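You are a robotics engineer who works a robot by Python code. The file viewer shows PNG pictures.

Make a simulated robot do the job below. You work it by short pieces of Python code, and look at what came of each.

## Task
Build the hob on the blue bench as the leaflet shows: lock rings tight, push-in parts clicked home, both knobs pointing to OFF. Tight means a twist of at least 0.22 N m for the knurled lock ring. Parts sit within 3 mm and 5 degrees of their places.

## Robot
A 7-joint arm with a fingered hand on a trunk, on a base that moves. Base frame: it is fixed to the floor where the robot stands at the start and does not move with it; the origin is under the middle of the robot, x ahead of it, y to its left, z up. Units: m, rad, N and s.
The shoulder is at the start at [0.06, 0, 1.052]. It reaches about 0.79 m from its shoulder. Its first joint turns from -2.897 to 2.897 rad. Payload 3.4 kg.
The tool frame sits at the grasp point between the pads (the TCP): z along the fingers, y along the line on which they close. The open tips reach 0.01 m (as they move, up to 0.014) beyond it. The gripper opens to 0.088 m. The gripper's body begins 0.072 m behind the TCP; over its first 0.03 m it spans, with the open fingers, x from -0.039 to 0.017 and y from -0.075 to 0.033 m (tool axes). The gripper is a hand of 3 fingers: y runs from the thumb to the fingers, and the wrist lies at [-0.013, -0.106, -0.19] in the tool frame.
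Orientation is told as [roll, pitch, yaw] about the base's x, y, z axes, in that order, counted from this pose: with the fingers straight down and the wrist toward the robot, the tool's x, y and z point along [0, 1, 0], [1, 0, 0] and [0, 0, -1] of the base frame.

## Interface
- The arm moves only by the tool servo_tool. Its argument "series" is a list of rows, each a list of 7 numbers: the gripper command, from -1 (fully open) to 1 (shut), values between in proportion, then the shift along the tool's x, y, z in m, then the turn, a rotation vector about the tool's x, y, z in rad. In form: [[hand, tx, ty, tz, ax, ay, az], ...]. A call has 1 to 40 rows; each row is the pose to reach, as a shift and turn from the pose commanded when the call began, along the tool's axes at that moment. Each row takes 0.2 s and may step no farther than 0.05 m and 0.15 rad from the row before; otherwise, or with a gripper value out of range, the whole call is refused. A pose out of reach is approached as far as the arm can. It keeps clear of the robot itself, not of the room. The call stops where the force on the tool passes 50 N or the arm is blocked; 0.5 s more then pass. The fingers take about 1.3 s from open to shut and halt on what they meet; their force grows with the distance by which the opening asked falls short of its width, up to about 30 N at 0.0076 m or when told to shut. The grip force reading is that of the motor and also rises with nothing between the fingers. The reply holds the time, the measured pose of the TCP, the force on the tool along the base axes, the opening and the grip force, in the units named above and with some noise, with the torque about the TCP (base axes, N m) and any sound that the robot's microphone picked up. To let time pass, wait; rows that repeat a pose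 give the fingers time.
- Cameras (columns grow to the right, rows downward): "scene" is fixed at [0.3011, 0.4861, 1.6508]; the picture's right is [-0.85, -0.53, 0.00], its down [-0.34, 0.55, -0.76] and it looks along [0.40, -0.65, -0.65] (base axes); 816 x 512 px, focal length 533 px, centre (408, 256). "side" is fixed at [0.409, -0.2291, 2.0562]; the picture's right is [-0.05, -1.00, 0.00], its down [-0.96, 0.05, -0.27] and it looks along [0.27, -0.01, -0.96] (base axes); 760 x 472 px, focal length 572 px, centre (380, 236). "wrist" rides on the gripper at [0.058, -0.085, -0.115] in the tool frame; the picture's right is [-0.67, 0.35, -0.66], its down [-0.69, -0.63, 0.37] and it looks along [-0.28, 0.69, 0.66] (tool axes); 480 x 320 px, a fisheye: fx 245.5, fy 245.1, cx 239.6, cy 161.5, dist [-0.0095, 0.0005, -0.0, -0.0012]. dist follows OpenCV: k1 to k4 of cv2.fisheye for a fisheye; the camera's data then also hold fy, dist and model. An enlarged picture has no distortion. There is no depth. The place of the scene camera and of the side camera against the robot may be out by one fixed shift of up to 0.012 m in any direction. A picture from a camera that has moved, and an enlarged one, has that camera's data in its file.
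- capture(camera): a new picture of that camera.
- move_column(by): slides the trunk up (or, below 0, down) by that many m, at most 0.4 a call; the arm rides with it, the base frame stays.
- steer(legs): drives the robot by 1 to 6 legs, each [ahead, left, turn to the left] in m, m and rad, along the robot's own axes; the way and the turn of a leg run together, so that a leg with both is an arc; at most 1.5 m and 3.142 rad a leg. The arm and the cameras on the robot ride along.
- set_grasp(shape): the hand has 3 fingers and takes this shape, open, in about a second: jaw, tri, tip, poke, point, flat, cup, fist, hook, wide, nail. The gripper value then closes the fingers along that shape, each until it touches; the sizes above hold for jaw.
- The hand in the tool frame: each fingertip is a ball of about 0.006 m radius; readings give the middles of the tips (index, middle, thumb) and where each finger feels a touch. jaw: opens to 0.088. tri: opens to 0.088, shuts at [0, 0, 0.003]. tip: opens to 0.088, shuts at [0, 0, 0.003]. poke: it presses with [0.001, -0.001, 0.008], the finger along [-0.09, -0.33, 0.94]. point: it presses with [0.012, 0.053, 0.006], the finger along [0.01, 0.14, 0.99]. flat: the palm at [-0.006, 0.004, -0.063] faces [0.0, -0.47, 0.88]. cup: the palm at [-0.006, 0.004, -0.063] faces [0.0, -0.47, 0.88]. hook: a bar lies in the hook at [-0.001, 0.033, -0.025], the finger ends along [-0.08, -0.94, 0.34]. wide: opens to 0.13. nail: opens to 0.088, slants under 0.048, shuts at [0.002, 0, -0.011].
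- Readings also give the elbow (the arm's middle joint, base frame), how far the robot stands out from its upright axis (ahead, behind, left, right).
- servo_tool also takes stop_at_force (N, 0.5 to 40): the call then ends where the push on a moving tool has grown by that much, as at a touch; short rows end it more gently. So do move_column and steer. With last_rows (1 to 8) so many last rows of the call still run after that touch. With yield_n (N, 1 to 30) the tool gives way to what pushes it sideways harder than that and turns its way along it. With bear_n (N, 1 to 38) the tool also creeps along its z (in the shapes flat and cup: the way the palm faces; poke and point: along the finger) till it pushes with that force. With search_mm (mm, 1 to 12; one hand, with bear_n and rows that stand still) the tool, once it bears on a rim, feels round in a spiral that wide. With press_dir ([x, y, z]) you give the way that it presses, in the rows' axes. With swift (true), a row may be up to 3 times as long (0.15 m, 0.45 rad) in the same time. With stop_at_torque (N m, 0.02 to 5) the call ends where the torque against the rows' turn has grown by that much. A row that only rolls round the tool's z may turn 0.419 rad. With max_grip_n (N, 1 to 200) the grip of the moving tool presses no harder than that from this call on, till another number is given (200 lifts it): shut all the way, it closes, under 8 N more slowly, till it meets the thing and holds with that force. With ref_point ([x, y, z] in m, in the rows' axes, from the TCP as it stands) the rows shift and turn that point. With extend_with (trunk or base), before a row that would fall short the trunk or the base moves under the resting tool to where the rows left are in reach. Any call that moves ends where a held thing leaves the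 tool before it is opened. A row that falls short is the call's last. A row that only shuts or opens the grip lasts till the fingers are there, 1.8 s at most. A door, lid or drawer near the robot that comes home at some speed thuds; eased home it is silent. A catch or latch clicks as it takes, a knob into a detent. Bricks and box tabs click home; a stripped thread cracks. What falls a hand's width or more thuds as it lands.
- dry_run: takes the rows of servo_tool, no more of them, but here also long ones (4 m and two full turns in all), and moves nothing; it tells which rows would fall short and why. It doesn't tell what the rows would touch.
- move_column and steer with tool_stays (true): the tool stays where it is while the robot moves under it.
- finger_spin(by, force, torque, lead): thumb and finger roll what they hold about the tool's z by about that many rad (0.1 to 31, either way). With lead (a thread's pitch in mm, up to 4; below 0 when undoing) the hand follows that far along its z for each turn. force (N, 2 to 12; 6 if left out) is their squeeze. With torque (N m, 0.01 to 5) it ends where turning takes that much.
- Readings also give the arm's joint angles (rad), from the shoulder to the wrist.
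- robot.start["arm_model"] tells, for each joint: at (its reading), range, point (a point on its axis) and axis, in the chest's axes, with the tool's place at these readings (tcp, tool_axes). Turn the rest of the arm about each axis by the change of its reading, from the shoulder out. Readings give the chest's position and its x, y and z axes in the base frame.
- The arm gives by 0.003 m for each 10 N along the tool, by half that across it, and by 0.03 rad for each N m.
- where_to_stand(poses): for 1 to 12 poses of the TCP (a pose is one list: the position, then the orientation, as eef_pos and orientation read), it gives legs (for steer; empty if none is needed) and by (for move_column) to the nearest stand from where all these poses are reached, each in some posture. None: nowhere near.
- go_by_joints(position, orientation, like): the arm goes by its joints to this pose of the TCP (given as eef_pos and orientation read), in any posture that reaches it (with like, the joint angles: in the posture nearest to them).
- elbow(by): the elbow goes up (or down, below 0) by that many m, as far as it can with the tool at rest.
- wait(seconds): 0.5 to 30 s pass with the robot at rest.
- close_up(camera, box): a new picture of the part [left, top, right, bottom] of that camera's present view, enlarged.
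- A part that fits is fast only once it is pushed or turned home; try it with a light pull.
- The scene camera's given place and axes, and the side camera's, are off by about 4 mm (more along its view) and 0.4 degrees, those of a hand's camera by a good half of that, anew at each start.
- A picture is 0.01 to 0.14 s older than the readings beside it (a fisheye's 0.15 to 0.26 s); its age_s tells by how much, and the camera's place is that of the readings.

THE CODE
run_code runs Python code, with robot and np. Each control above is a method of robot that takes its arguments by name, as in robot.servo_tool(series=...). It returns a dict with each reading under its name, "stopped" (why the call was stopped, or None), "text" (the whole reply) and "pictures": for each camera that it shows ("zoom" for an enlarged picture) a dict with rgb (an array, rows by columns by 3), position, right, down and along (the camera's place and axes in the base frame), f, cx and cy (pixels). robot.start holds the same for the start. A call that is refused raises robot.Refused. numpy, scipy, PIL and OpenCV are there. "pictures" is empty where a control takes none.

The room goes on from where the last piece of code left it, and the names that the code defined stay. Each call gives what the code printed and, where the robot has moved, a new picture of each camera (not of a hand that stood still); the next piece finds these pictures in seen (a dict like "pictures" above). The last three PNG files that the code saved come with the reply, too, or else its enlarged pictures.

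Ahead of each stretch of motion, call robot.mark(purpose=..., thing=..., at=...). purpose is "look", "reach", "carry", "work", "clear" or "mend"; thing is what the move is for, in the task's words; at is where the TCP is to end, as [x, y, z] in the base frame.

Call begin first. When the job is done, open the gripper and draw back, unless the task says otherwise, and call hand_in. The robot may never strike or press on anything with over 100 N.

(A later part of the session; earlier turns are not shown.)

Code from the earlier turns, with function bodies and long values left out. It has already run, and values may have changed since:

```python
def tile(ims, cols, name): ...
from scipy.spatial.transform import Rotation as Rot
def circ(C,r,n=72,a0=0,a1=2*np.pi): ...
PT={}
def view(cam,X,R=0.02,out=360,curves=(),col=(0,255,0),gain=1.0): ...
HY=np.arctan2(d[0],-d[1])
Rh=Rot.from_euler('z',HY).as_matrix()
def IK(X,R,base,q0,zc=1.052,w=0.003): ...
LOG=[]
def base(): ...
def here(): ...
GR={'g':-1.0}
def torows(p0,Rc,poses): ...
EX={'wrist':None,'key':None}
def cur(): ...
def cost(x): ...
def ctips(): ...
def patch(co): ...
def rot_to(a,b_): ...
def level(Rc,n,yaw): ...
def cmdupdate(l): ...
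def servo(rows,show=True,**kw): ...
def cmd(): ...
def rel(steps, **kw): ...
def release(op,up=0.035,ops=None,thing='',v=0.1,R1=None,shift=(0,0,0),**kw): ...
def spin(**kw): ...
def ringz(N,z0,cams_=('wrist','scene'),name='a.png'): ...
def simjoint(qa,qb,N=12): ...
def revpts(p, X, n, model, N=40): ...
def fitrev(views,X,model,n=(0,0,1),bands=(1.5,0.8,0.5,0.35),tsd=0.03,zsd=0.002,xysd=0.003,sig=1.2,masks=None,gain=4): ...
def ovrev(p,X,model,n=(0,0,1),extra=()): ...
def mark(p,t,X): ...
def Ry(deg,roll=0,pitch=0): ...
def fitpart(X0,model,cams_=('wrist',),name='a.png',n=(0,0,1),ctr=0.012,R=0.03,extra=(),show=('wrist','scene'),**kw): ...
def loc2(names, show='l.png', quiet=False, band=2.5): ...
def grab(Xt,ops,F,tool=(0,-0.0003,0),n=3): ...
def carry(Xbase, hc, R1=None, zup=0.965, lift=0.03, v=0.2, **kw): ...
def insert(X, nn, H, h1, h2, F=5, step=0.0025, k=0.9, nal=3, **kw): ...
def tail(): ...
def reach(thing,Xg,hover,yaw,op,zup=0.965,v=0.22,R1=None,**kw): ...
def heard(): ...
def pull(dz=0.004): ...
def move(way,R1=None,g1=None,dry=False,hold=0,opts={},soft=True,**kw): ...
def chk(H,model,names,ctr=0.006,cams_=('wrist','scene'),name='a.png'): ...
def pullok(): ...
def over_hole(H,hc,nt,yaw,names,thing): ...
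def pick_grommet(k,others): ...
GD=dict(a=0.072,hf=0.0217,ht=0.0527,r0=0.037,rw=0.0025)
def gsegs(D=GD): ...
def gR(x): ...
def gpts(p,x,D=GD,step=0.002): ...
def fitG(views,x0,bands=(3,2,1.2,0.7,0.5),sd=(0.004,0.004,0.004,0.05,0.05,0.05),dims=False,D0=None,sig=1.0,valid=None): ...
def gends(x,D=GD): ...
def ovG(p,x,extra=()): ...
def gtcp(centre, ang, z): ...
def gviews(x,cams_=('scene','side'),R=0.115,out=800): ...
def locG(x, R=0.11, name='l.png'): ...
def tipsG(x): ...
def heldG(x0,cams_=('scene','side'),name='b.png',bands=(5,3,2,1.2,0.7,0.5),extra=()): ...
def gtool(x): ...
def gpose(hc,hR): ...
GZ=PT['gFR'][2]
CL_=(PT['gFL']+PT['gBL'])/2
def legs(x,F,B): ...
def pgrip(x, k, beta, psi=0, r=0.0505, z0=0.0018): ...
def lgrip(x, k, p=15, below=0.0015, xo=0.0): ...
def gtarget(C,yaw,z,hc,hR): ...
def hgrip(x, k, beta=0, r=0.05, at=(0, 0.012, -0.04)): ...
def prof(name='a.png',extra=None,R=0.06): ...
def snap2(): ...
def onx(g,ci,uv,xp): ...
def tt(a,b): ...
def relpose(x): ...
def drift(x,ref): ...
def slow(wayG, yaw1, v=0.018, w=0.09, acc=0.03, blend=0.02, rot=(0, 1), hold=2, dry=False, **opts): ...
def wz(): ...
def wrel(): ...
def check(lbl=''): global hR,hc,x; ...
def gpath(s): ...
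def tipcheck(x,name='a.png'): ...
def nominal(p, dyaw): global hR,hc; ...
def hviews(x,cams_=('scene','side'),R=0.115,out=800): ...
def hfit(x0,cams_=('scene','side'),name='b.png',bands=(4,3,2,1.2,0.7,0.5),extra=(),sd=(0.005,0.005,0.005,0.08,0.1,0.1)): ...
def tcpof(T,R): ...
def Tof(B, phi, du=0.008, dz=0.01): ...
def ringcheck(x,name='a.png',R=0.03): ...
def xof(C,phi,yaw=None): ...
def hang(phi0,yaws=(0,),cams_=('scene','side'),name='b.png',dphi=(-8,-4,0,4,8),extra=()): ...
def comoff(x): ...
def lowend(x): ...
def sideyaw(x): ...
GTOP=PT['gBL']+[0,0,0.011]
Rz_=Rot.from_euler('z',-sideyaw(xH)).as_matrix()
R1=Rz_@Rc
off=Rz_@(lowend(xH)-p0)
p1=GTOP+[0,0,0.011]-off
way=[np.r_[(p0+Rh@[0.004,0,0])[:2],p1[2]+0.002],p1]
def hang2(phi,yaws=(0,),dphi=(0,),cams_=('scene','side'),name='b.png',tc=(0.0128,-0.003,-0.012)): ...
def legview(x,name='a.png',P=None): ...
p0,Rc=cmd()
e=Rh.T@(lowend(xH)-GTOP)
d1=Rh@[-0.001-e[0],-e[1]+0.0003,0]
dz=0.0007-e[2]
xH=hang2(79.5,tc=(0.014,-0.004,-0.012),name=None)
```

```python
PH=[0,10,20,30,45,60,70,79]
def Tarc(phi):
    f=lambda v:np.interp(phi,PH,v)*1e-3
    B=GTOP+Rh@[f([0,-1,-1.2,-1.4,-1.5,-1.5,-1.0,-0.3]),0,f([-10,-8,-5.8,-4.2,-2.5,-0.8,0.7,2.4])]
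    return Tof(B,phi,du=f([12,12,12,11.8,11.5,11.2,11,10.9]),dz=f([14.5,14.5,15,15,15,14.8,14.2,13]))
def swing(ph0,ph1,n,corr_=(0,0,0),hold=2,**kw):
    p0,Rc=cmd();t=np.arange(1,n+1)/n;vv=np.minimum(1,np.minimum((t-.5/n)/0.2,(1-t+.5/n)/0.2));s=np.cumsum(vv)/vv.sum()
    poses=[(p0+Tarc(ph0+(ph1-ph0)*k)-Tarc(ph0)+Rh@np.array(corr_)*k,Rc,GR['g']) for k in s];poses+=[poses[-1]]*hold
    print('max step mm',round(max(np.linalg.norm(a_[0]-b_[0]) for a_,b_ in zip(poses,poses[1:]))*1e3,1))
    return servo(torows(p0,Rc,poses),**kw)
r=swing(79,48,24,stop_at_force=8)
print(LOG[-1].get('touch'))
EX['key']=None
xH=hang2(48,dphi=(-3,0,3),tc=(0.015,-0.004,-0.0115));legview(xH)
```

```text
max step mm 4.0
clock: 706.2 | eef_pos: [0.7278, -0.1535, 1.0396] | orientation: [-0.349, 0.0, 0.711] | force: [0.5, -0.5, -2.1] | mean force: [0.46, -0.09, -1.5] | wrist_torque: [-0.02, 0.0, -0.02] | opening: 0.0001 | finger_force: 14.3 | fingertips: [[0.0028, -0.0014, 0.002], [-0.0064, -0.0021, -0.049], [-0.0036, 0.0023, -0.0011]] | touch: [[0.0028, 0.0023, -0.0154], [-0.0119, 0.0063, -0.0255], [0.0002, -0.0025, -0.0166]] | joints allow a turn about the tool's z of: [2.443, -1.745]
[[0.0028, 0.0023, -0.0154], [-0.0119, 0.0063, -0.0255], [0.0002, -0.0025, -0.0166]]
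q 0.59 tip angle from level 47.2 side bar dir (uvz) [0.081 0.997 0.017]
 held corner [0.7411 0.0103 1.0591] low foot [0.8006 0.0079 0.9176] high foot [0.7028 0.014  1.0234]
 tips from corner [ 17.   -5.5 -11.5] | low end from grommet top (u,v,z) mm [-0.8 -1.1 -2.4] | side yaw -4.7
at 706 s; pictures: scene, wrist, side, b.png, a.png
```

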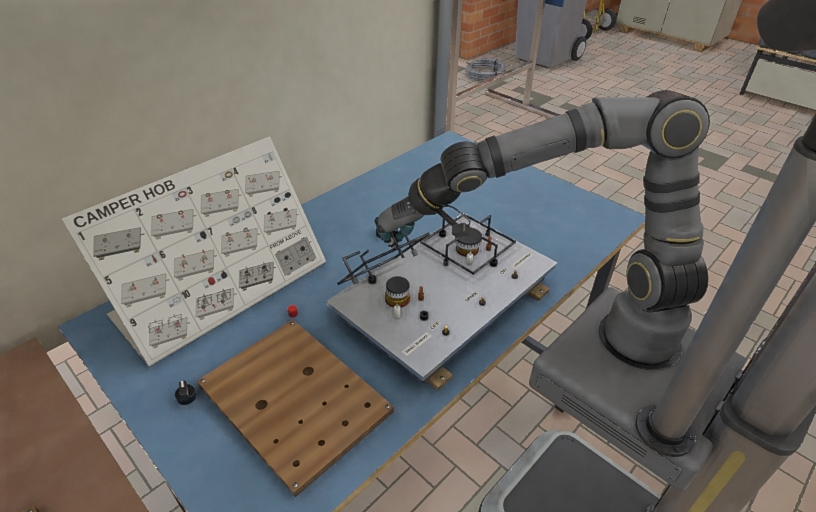

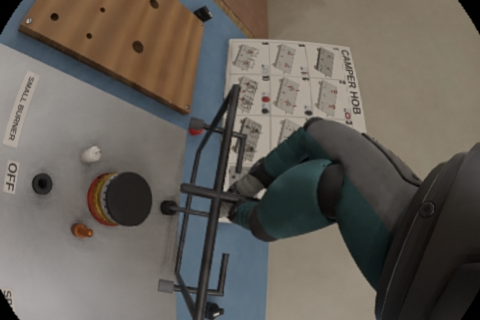

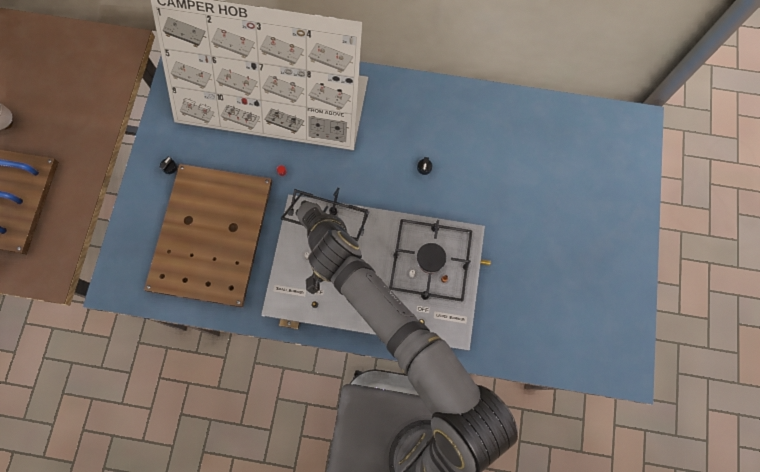

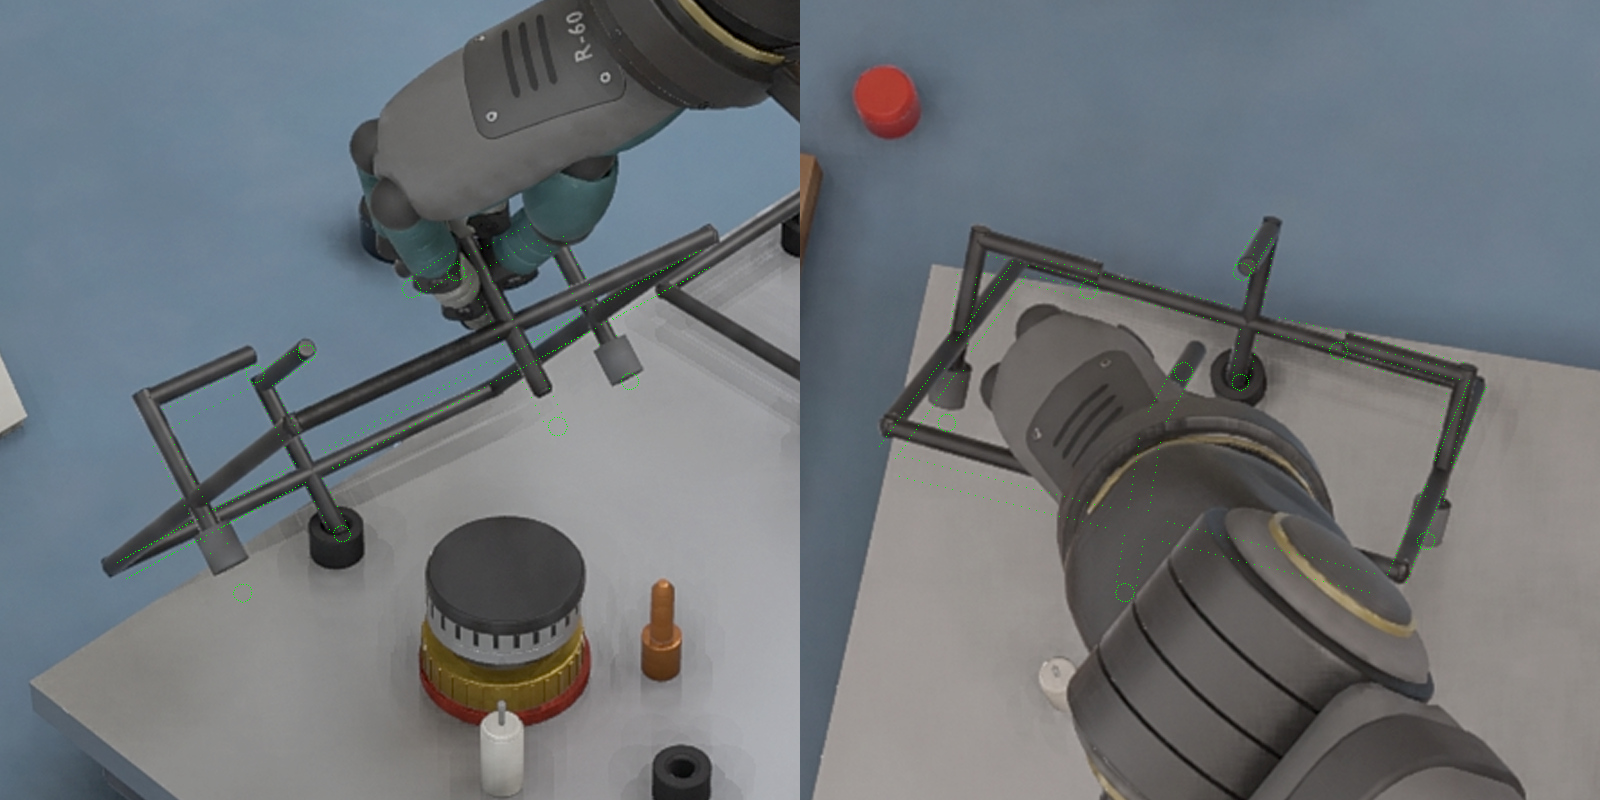

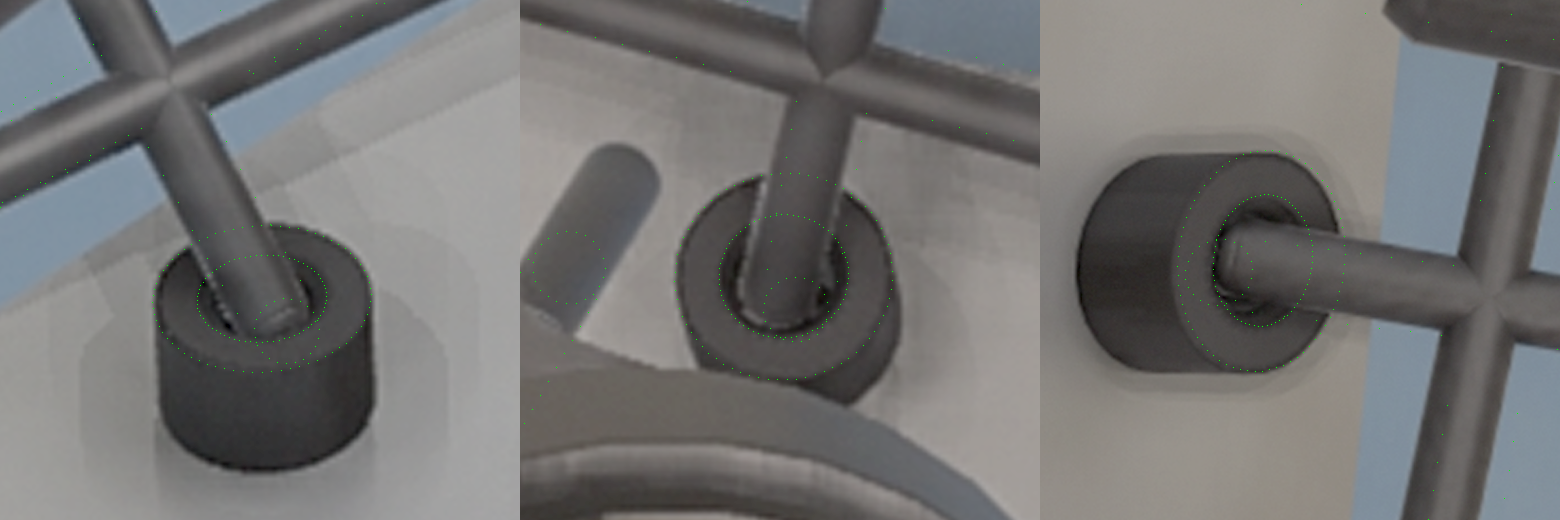

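```python
def piv(phis,yaws=(-4,),Bz=(-0.002,),cams_=('scene','side'),name='b.png',rolls=(0,)):
    best=None;vs=None
    for ph in phis:
      for yw in yaws:
        for bz in Bz:
          for ro in rolls:
            Rg=Rot.from_euler('z',HY+np.radians(yw)).as_matrix()@Rot.from_euler('y',np.radians(ph)).as_matrix()@Rot.from_euler('x',np.radians(ro)).as_matrix()
            y=xfromR(np.zeros(3),Rg);y[:3]=GTOP+Rh@[-0.001,0,bz]-lowend(y)
            if vs is None: vs=hviews(y,cams_,R=0.125,out=700)
            y,q_=fitG(vs,y,bands=(4,3,2,1.2,0.7),sd=(0.005,0.005,0.005,0.1,0.1,0.1))
            if best is None or q_>best[0]: best=(q_,y)
    y=hfit(best[1],cams_,name=name,bands=(2,1.2,0.7,0.5));T=ctips()[[0,2]].mean(0)
    C=y[:3]+gR(y)@[-GD['a'],0,GD['ht']];print(' tips from corner',np.round((T-C)@gR(y)*1e3,1),'| low end from grommet top (u,v,z) mm',np.round(Rh.T@(lowend(y)-GTOP)*1e3,1),'| side yaw',round(np.degrees(sideyaw(y)),1));return y
def xfromR(X,Rg):
    z_=Rg[:,2];rv=np.cross([0,0,1],z_);n_=np.linalg.norm(rv);rv=rv/n_*np.arctan2(n_,z_[2]) if n_>1e-9 else rv
    Rz_=Rot.from_rotvec(-rv).as_matrix()@Rg;return np.r_[X,np.arctan2(Rz_[1,0],Rz_[0,0]),rv[:2]]
xH=piv((50,52,54),yaws=(-5,));ringcheck(xH,R=0.035)
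```

```text
q 0.84 tip angle from level 51.0 side bar dir (uvz) [0.109 0.993 0.055]
 held corner [0.7484 0.0071 1.0633] low foot [0.799  0.0095 0.9184] high foot [0.708  0.0133 1.0303]
 tips from corner [ 16.3  -4.  -18.7] | low end from grommet top (u,v,z) mm [-2.4  0.5 -1.6] | side yaw -6.2
tips from corner (along arm, sideways, along post) mm [[16.4, -4.5, -22.7], [16.3, -3.5, -14.7]]
at 706 s; pictures: b.png, a.png
```

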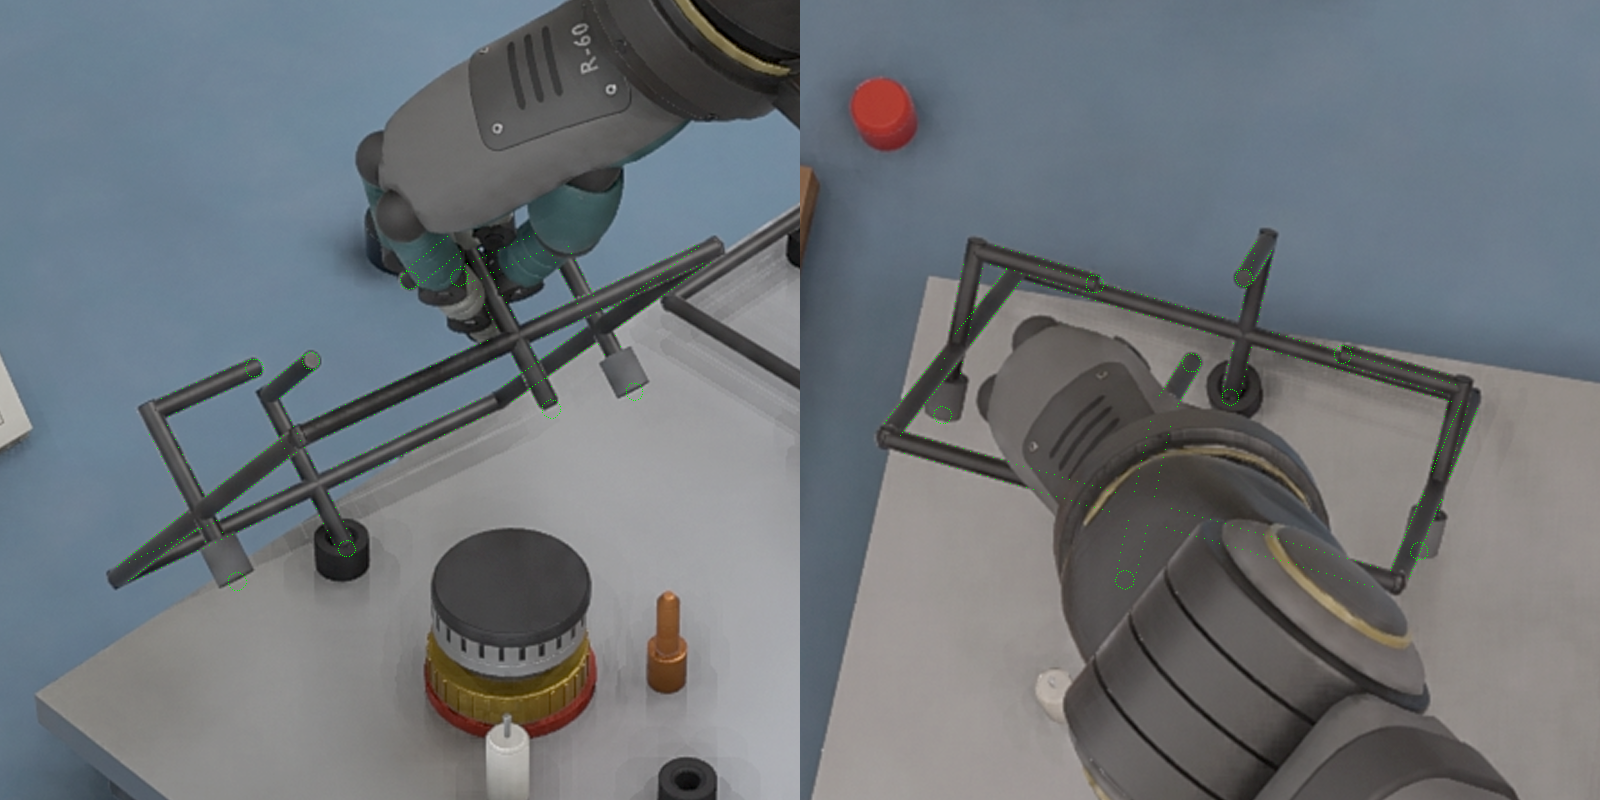

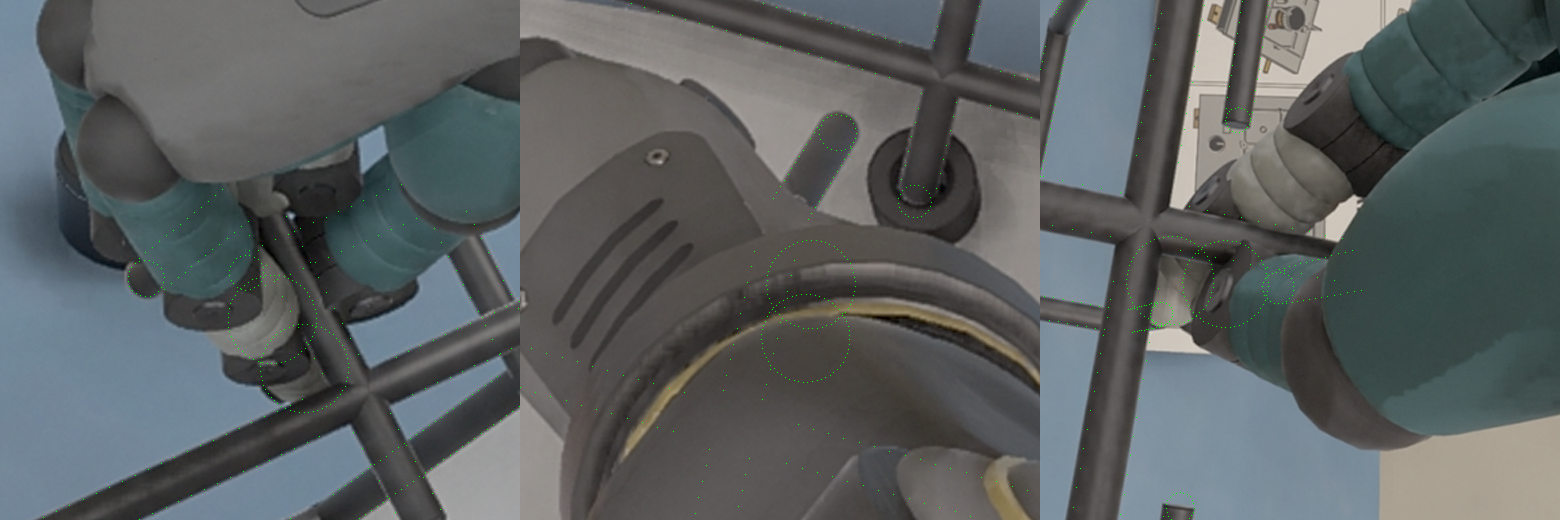

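```python
def Tarc(phi):
    PH=[0,10,20,35,44,51];f=lambda v:np.interp(phi,PH,v)*1e-3
    B=GTOP+Rh@[f([0,-1,-1.4,-1.8,-2.2,-2.4]),0,f([-10,-8,-5.8,-3.6,-2.5,-1.6])]
    return Tof(B,phi,du=f([13.5,13.5,14,15,17,18.7]),dz=f([20,20,20,20,19,16.3]))
r=swing(51,24,20,corr_=(0,-0.001,0),stop_at_force=8)
print(LOG[-1].get('touch'))
EX['key']=None
xH=piv((22,24,26,28),yaws=(-2,),rolls=(0,5),Bz=(-0.005,));legview(xH)
```

```text
max step mm 3.9
clock: 710.9 | eef_pos: [0.6842, -0.1445, 1.0028] | orientation: [-0.355, -0.005, 0.713] | force: [-3.1, 0.5, 4.8] | mean force: [-4.21, 0.89, 4.66] | wrist_torque: [-0.12, -0.23, -0.02] | opening: 0.0001 | finger_force: 13.9 | fingertips: [[0.0034, -0.0017, 0.0026], [-0.0075, -0.0015, -0.051], [-0.0034, 0.001, -0.0006]] | touch: [[0.0061, 0.0012, -0.0133], [-0.0106, -0.0008, -0.0305], [-0.001, -0.0034, -0.0175]] | joints allow a turn about the tool's z of: [0.698, -2.269]
[[0.0061, 0.0012, -0.0133], [-0.0106, -0.0008, -0.0305], [-0.001, -0.0034, -0.0175]]
q 0.72 tip angle from level 28.5 side bar dir (uvz) [0.15  0.984 0.097]
 held corner [0.6983 0.0118 1.0285] low foot [0.8004 0.0075 0.914 ] high foot [0.6741 0.02   0.9825]
 tips from corner [ 14.7 -10.3 -23.3] | low end from grommet top (u,v,z) mm [-1.2 -1.6 -5.7] | side yaw -8.7
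at 711 s; pictures: scene, wrist, side, b.png, a.png
```

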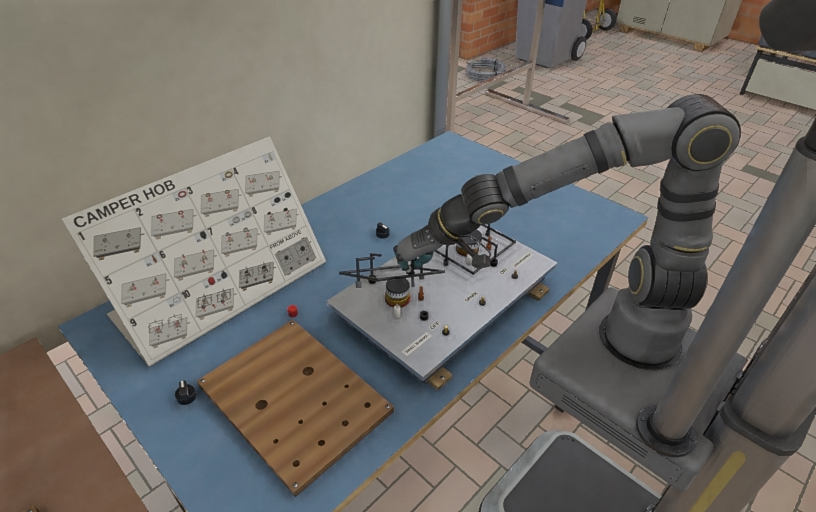

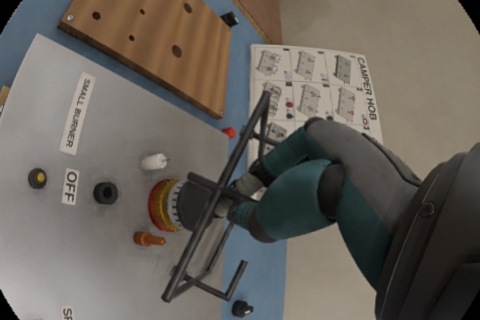

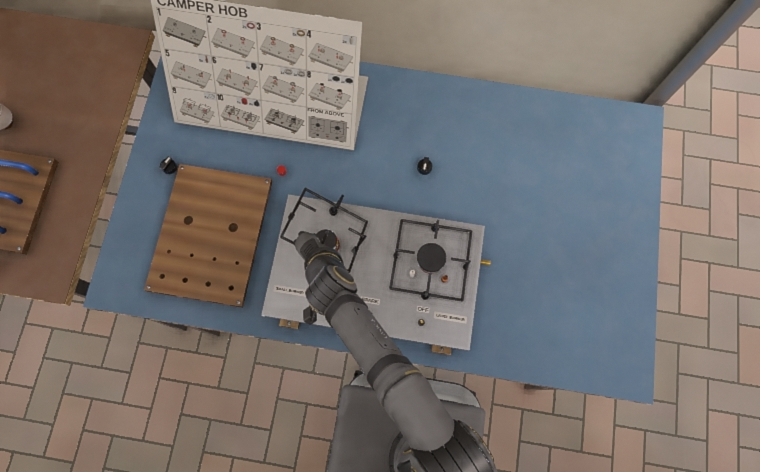

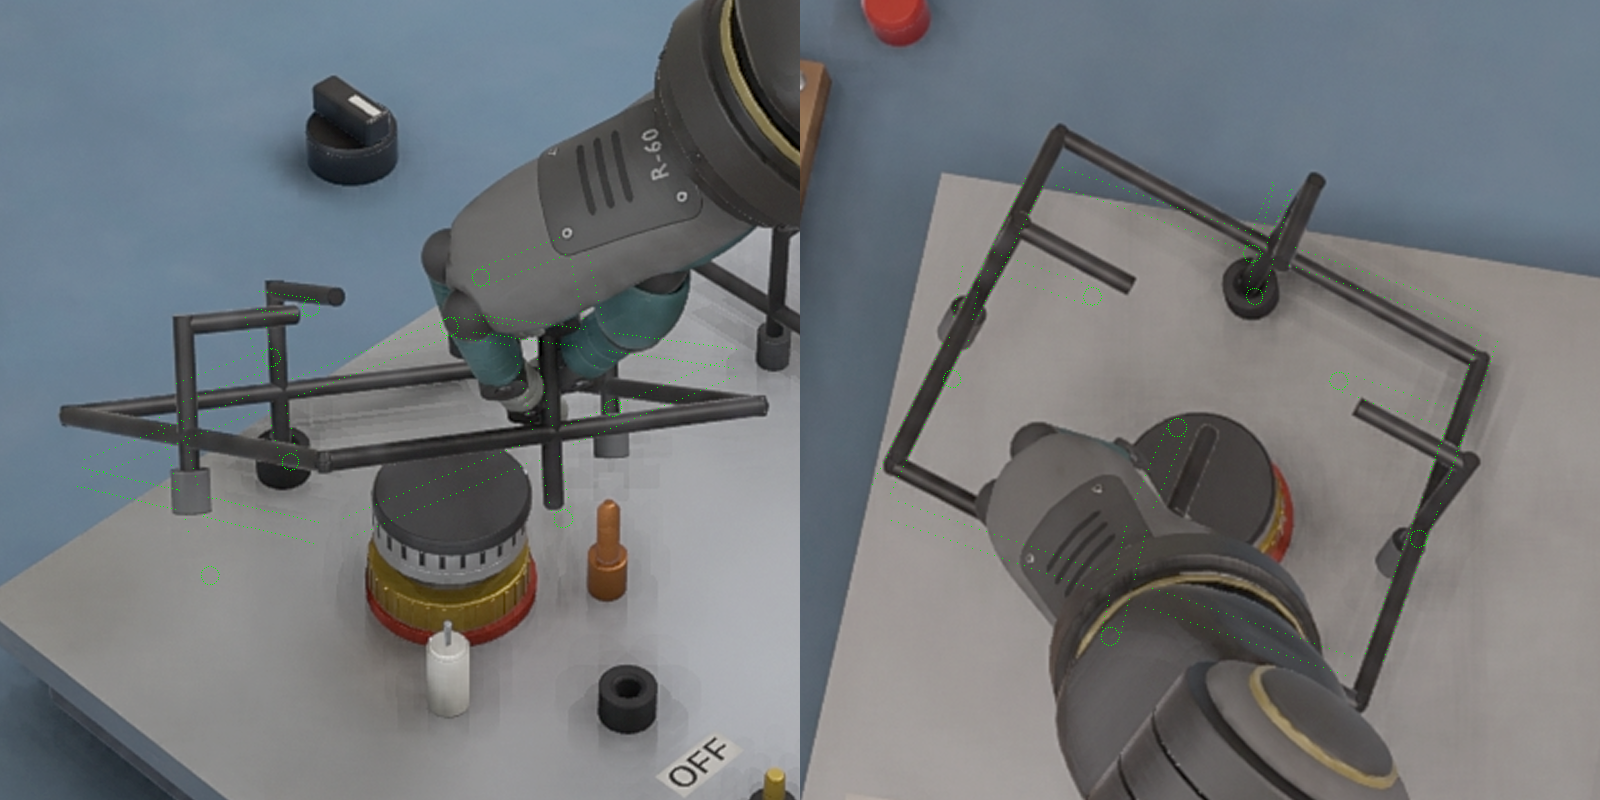

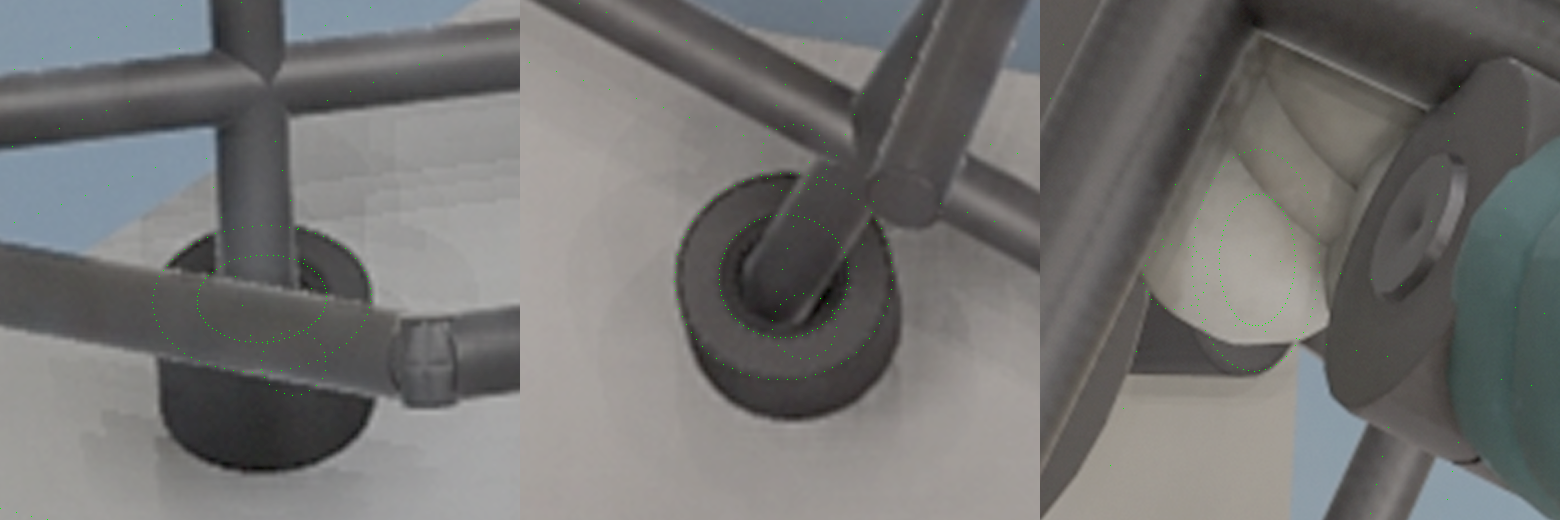

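```python
xH=piv((27,30),yaws=(-10,-5),rolls=(12,16,20),Bz=(-0.004,));ringcheck(xH,R=0.035)
def keypts(x):
    Rg=gR(x);a_=GD['a'];f=lambda v:np.round(Rh.T@(x[:3]+Rg@np.array(v)-np.r_[CL_[:2],GZ])*1e3,1).tolist()
    print('feet: back',f([a_,0,0]),'front',f([-a_,0,0]),'left',f([0,a_,0]),'right',f([0,-a_,0]),'\n corners BR',f([a_,-a_,GD['hf']]),'FR',f([-a_,-a_,GD['hf']]),'BL',f([a_,a_,GD['hf']]),'| right arm end',f([0,-GD['r0'],GD['ht']]))
    print(' ypr',Rot.from_matrix(Rh.T@Rg).as_euler('ZYX',degrees=True).round(1))
keypts(xH)
def intool(x):
    pc,Rc=cur();Rg=gR(x);g=lambda v:np.round(Rc.T@(x[:3]+Rg@np.array(v)-pc)*1e3,1).tolist()
    print('in tool: corner',g([-GD['a'],0,GD['ht']]),'cross',g([-GD['a'],0,GD['hf']]),'arm end',g([-GD['r0'],0,GD['ht']]));print((Rc.T@Rg).round(2))
intool(xH)
```

```text
q 0.8 tip angle from level 30.7 side bar dir (uvz) [0.253 0.922 0.294]
 held corner [0.6975 0.0028 1.0297] low foot [0.8005 0.0107 0.9162] high foot [0.6752 0.0227 0.9865]
 tips from corner [ 15.5  -7.2 -24.2] | low end from grommet top (u,v,z) mm [-1.2  1.4 -3.7] | side yaw -15.4
tips from corner (along arm, sideways, along post) mm [[14.3, -8.3, -27.8], [16.8, -6.1, -20.6]]
feet: back [70.5, 1.6, 6.5] front [-54.8, 13.6, 76.8] left [26.1, 74.1, 62.8] right [-10.4, -58.9, 20.5] 
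 corners BR [61.4, -73.0, 3.0] FR [-63.9, -61.0, 73.3] BL [97.9, 59.9, 45.4] | right arm end [20.8, -46.2, 74.1]
 ypr [-5.5 29.2 19.7]
in tool: corner [-9.3, -2.2, -26.0] cross [16.0, -0.8, -8.1] arm end [-28.0, 13.8, -0.6]
[[-0.53  0.23 -0.82]
 [ 0.45  0.89 -0.04]
 [ 0.72 -0.39 -0.57]]
at 711 s; pictures: b.png, a.png
```

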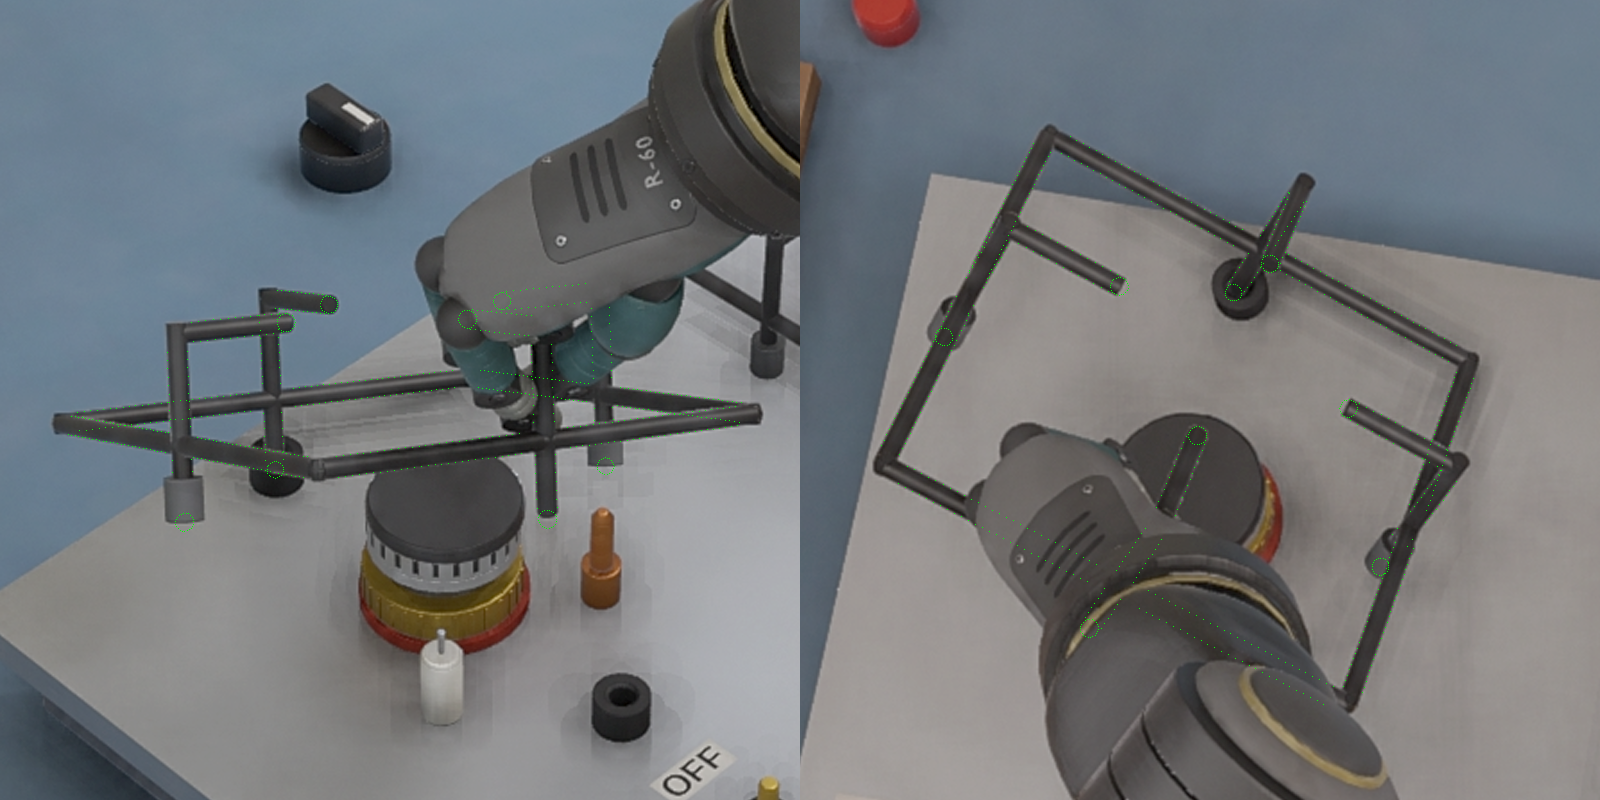

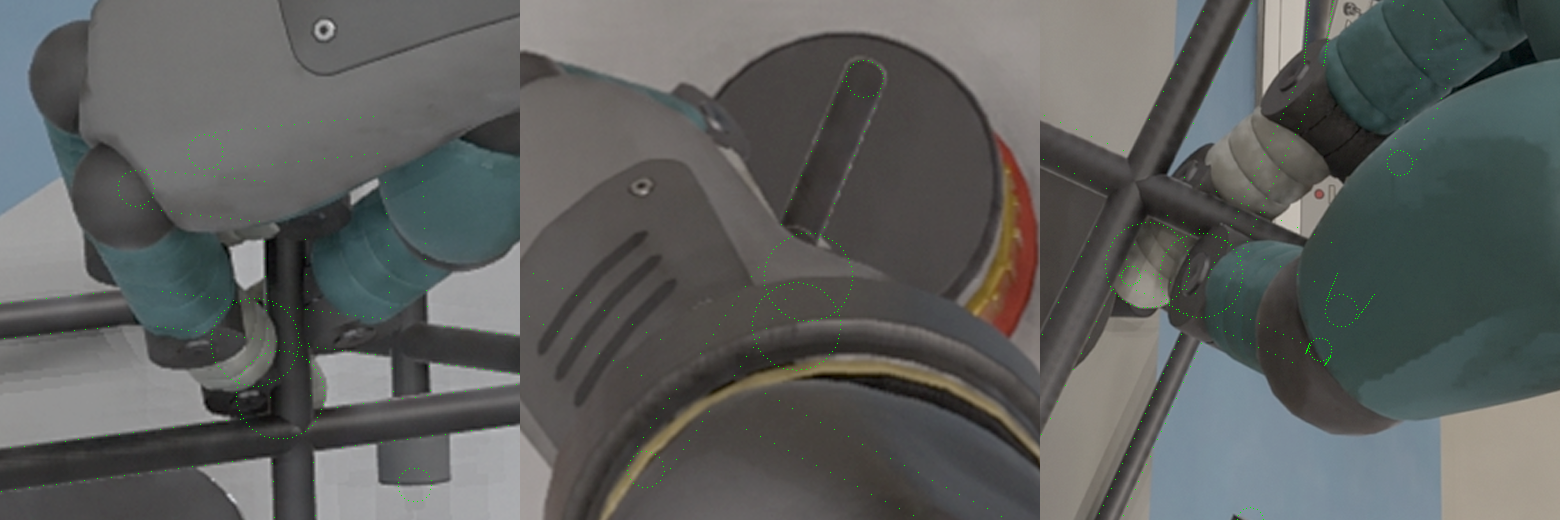

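```python
def rigid(x,ypr1,B1,n=20,rollend=0.55,dry=False,hold=2,follow=1.0,**kw):
    # turn the hand with the support about its low leg end, to yaw/pitch/roll ypr1 (hob axes, deg), leg end at GTOP+B1
    pa,Ra=cur();pm,Rm=here();p0,Rc=cmd();Rg=gR(x);B0=lowend(x);e0=Rot.from_matrix(Rh.T@Rg).as_euler('ZYX',degrees=True)
    hp=Rg.T@(pa-B0);hRr=Rg.T@Ra;dp=pm-pa;dR=Rm@Ra.T;B1=GTOP+Rh@np.array(B1)
    t=np.arange(1,n+1)/n;vv=np.minimum(1,np.minimum((t-.5/n)/0.2,(1-t+.5/n)/0.2));s=np.cumsum(vv)/vv.sum();poses=[]
    for k in s:
        kr=min(1,k/rollend);kr=0.5*kr+0.5*(1-(1-kr)**2);e=e0+(np.array(ypr1)-e0)*[kr,k,kr];Rk=Rh@Rot.from_euler('ZYX',e,degrees=True).as_matrix()
        poses.append((B0+(B1-B0)*k+Rk@hp+dp,dR@Rk@hRr,GR['g']))
    poses+=[poses[-1]]*hold;rows=torows(p0,Rc,poses)
    pe,Re=poses[-1][:2];print('end TCP uv',np.round(Rh.T@pe,4),'cam',np.round(Rh.T@(pe+Re@[0.058,-0.085,-0.115]),3),'wrist',np.round(Rh.T@(pe+Re@[-0.013,-0.106,-0.19]),3),'max step',round(max(np.linalg.norm(a_[0]-b_[0]) for a_,b_ in zip(poses,poses[1:]))*1e3,1))
    if dry: print(robot.dry_run(series=rows)['text'].split('\nfingertips')[0]);return poses
    return servo(rows,**kw)
P_=rigid(xH,(0,0,0),(0,0,-0.010),n=24,rollend=0.45,dry=True)
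q=np.array(LOG[-1]['joint angles']);print(q,LOG[-1]['elbow'],LOG[-1]['chest position'])
for p_,R_,g_ in P_[::4]:
    q,e1,e2=IK(p_,R_,base(),q,LOG[-1]['chest position'][2]);print(q.round(2),round(e1*1e3,1),round(e2,3))
```

```text
end TCP uv [0.6728 0.0027 0.9403] cam [ 0.521 -0.014  0.963] wrist [ 0.495 -0.02   1.065] max step 3.8
every row is in reach
[ 0.873  0.07   1.614  2.066 -0.553  0.414  0.103] [0.3216, -0.3254, 1.298] [0.2252, -0.3136, 1.0399]
[ 0.94  0.08  1.7   2.07 -0.6   0.43  0.14] 0.0 0.0
[ 0.97 -0.02  1.73  2.08 -0.52  0.41 -0.03] 0.0 0.0
[ 0.88 -0.12  1.68  2.13 -0.62  0.37 -0.02] 0.0 0.0
[ 0.79 -0.32  1.61  2.22 -0.63  0.24  0.07] 0.0 0.0
[ 0.77 -0.58  1.6   2.3  -0.57  0.07  0.17] 0.0 0.0
[ 0.76 -0.83  1.63  2.36 -0.46 -0.05  0.25] 0.0 0.0
[ 0.76 -0.89  1.64  2.37 -0.43 -0.08  0.27] 0.0 0.0
at 711 s; pictures: scene, wrist, side
```

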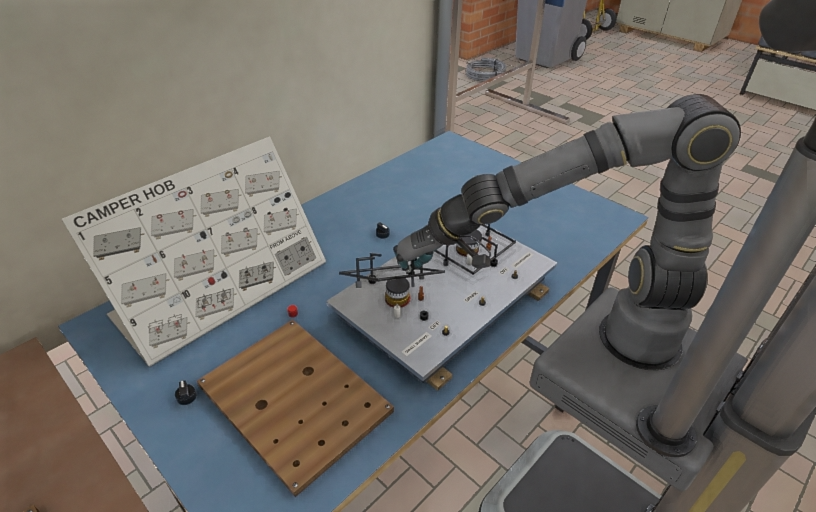

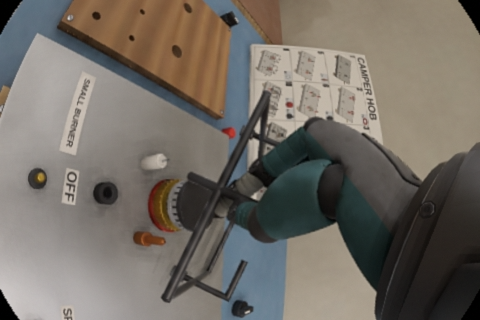

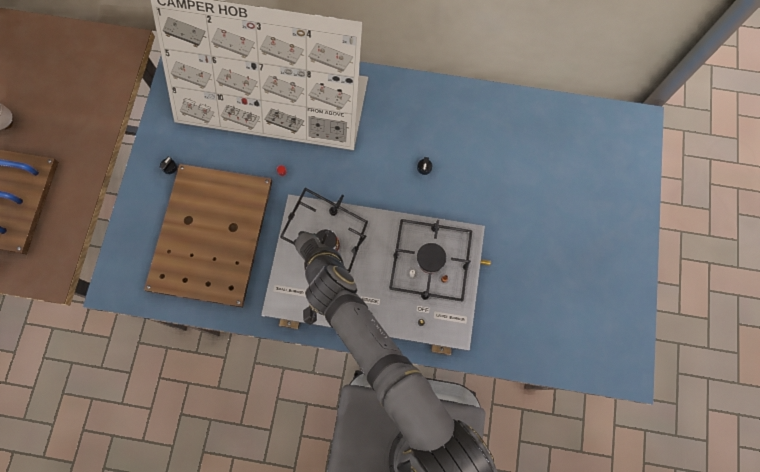

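```python
r=rigid(xH,(0,13,0),(-0.001,0,-0.0065),n=18,rollend=0.7,stop_at_force=9)
print(LOG[-1].get('touch'))
EX['key']=None
xH=piv((11,13,16),yaws=(0,),rolls=(-4,0,4,9),Bz=(-0.006,));keypts(xH);intool(xH);legview(xH)
```

```text
end TCP uv [0.6816 0.0027 0.9722] cam [ 0.539 -0.014  1.028] wrist [ 0.536 -0.02   1.133] max step 2.8
clock: 715.0 | eef_pos: [0.6658, -0.1435, 0.972] | orientation: [-0.756, 0.15, 0.905] | force: [1.8, -0.5, -0.8] | mean force: [1.31, 0.17, -0.28] | wrist_torque: [0.0, -0.12, -0.02] | opening: 0.0001 | finger_force: 14.7 | fingertips: [[0.004, -0.0011, 0.0021], [-0.007, -0.0018, -0.0503], [-0.002, 0.0025, -0.0015]] | touch: [[0.0064, 0.0025, -0.0123], [-0.0107, -0.0008, -0.0285], [-0.0013, -0.0021, -0.018]] | joints allow a turn about the tool's z of: [2.618, 0.0]
[[0.0064, 0.0025, -0.0123], [-0.0107, -0.0008, -0.0285], [-0.0013, -0.0021, -0.018]]
q 0.88 tip angle from level 13.5 side bar dir (uvz) [0.013 1.    0.024]
 held corner [0.6727 0.0086 0.9963] low foot [0.8007 0.0089 0.9116] high foot [0.6605 0.01   0.9452]
 tips from corner [ 15.   -6.9 -23.3] | low end from grommet top (u,v,z) mm [-1.1  0.  -8. ] | side yaw -0.8
feet: back [70.7, -0.2, 2.0] front [-69.6, 0.9, 35.5] left [1.5, 72.4, 20.5] right [-0.4, -71.7, 17.0] 
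 corners BR [74.7, -72.8, 21.2] FR [-65.5, -71.7, 54.7] BL [76.7, 71.3, 24.7] | right arm end [12.3, -37.8, 69.0]
 ypr [-0.4 13.4  1.4]
in tool: corner [-9.0, -1.2, -25.6] cross [16.6, 1.0, -8.3] arm end [-27.5, 14.6, -0.0]
[[-0.52  0.2  -0.83]
 [ 0.45  0.89 -0.07]
 [ 0.72 -0.41 -0.56]]
at 715 s; pictures: scene, wrist, side, b.png, a.png
```

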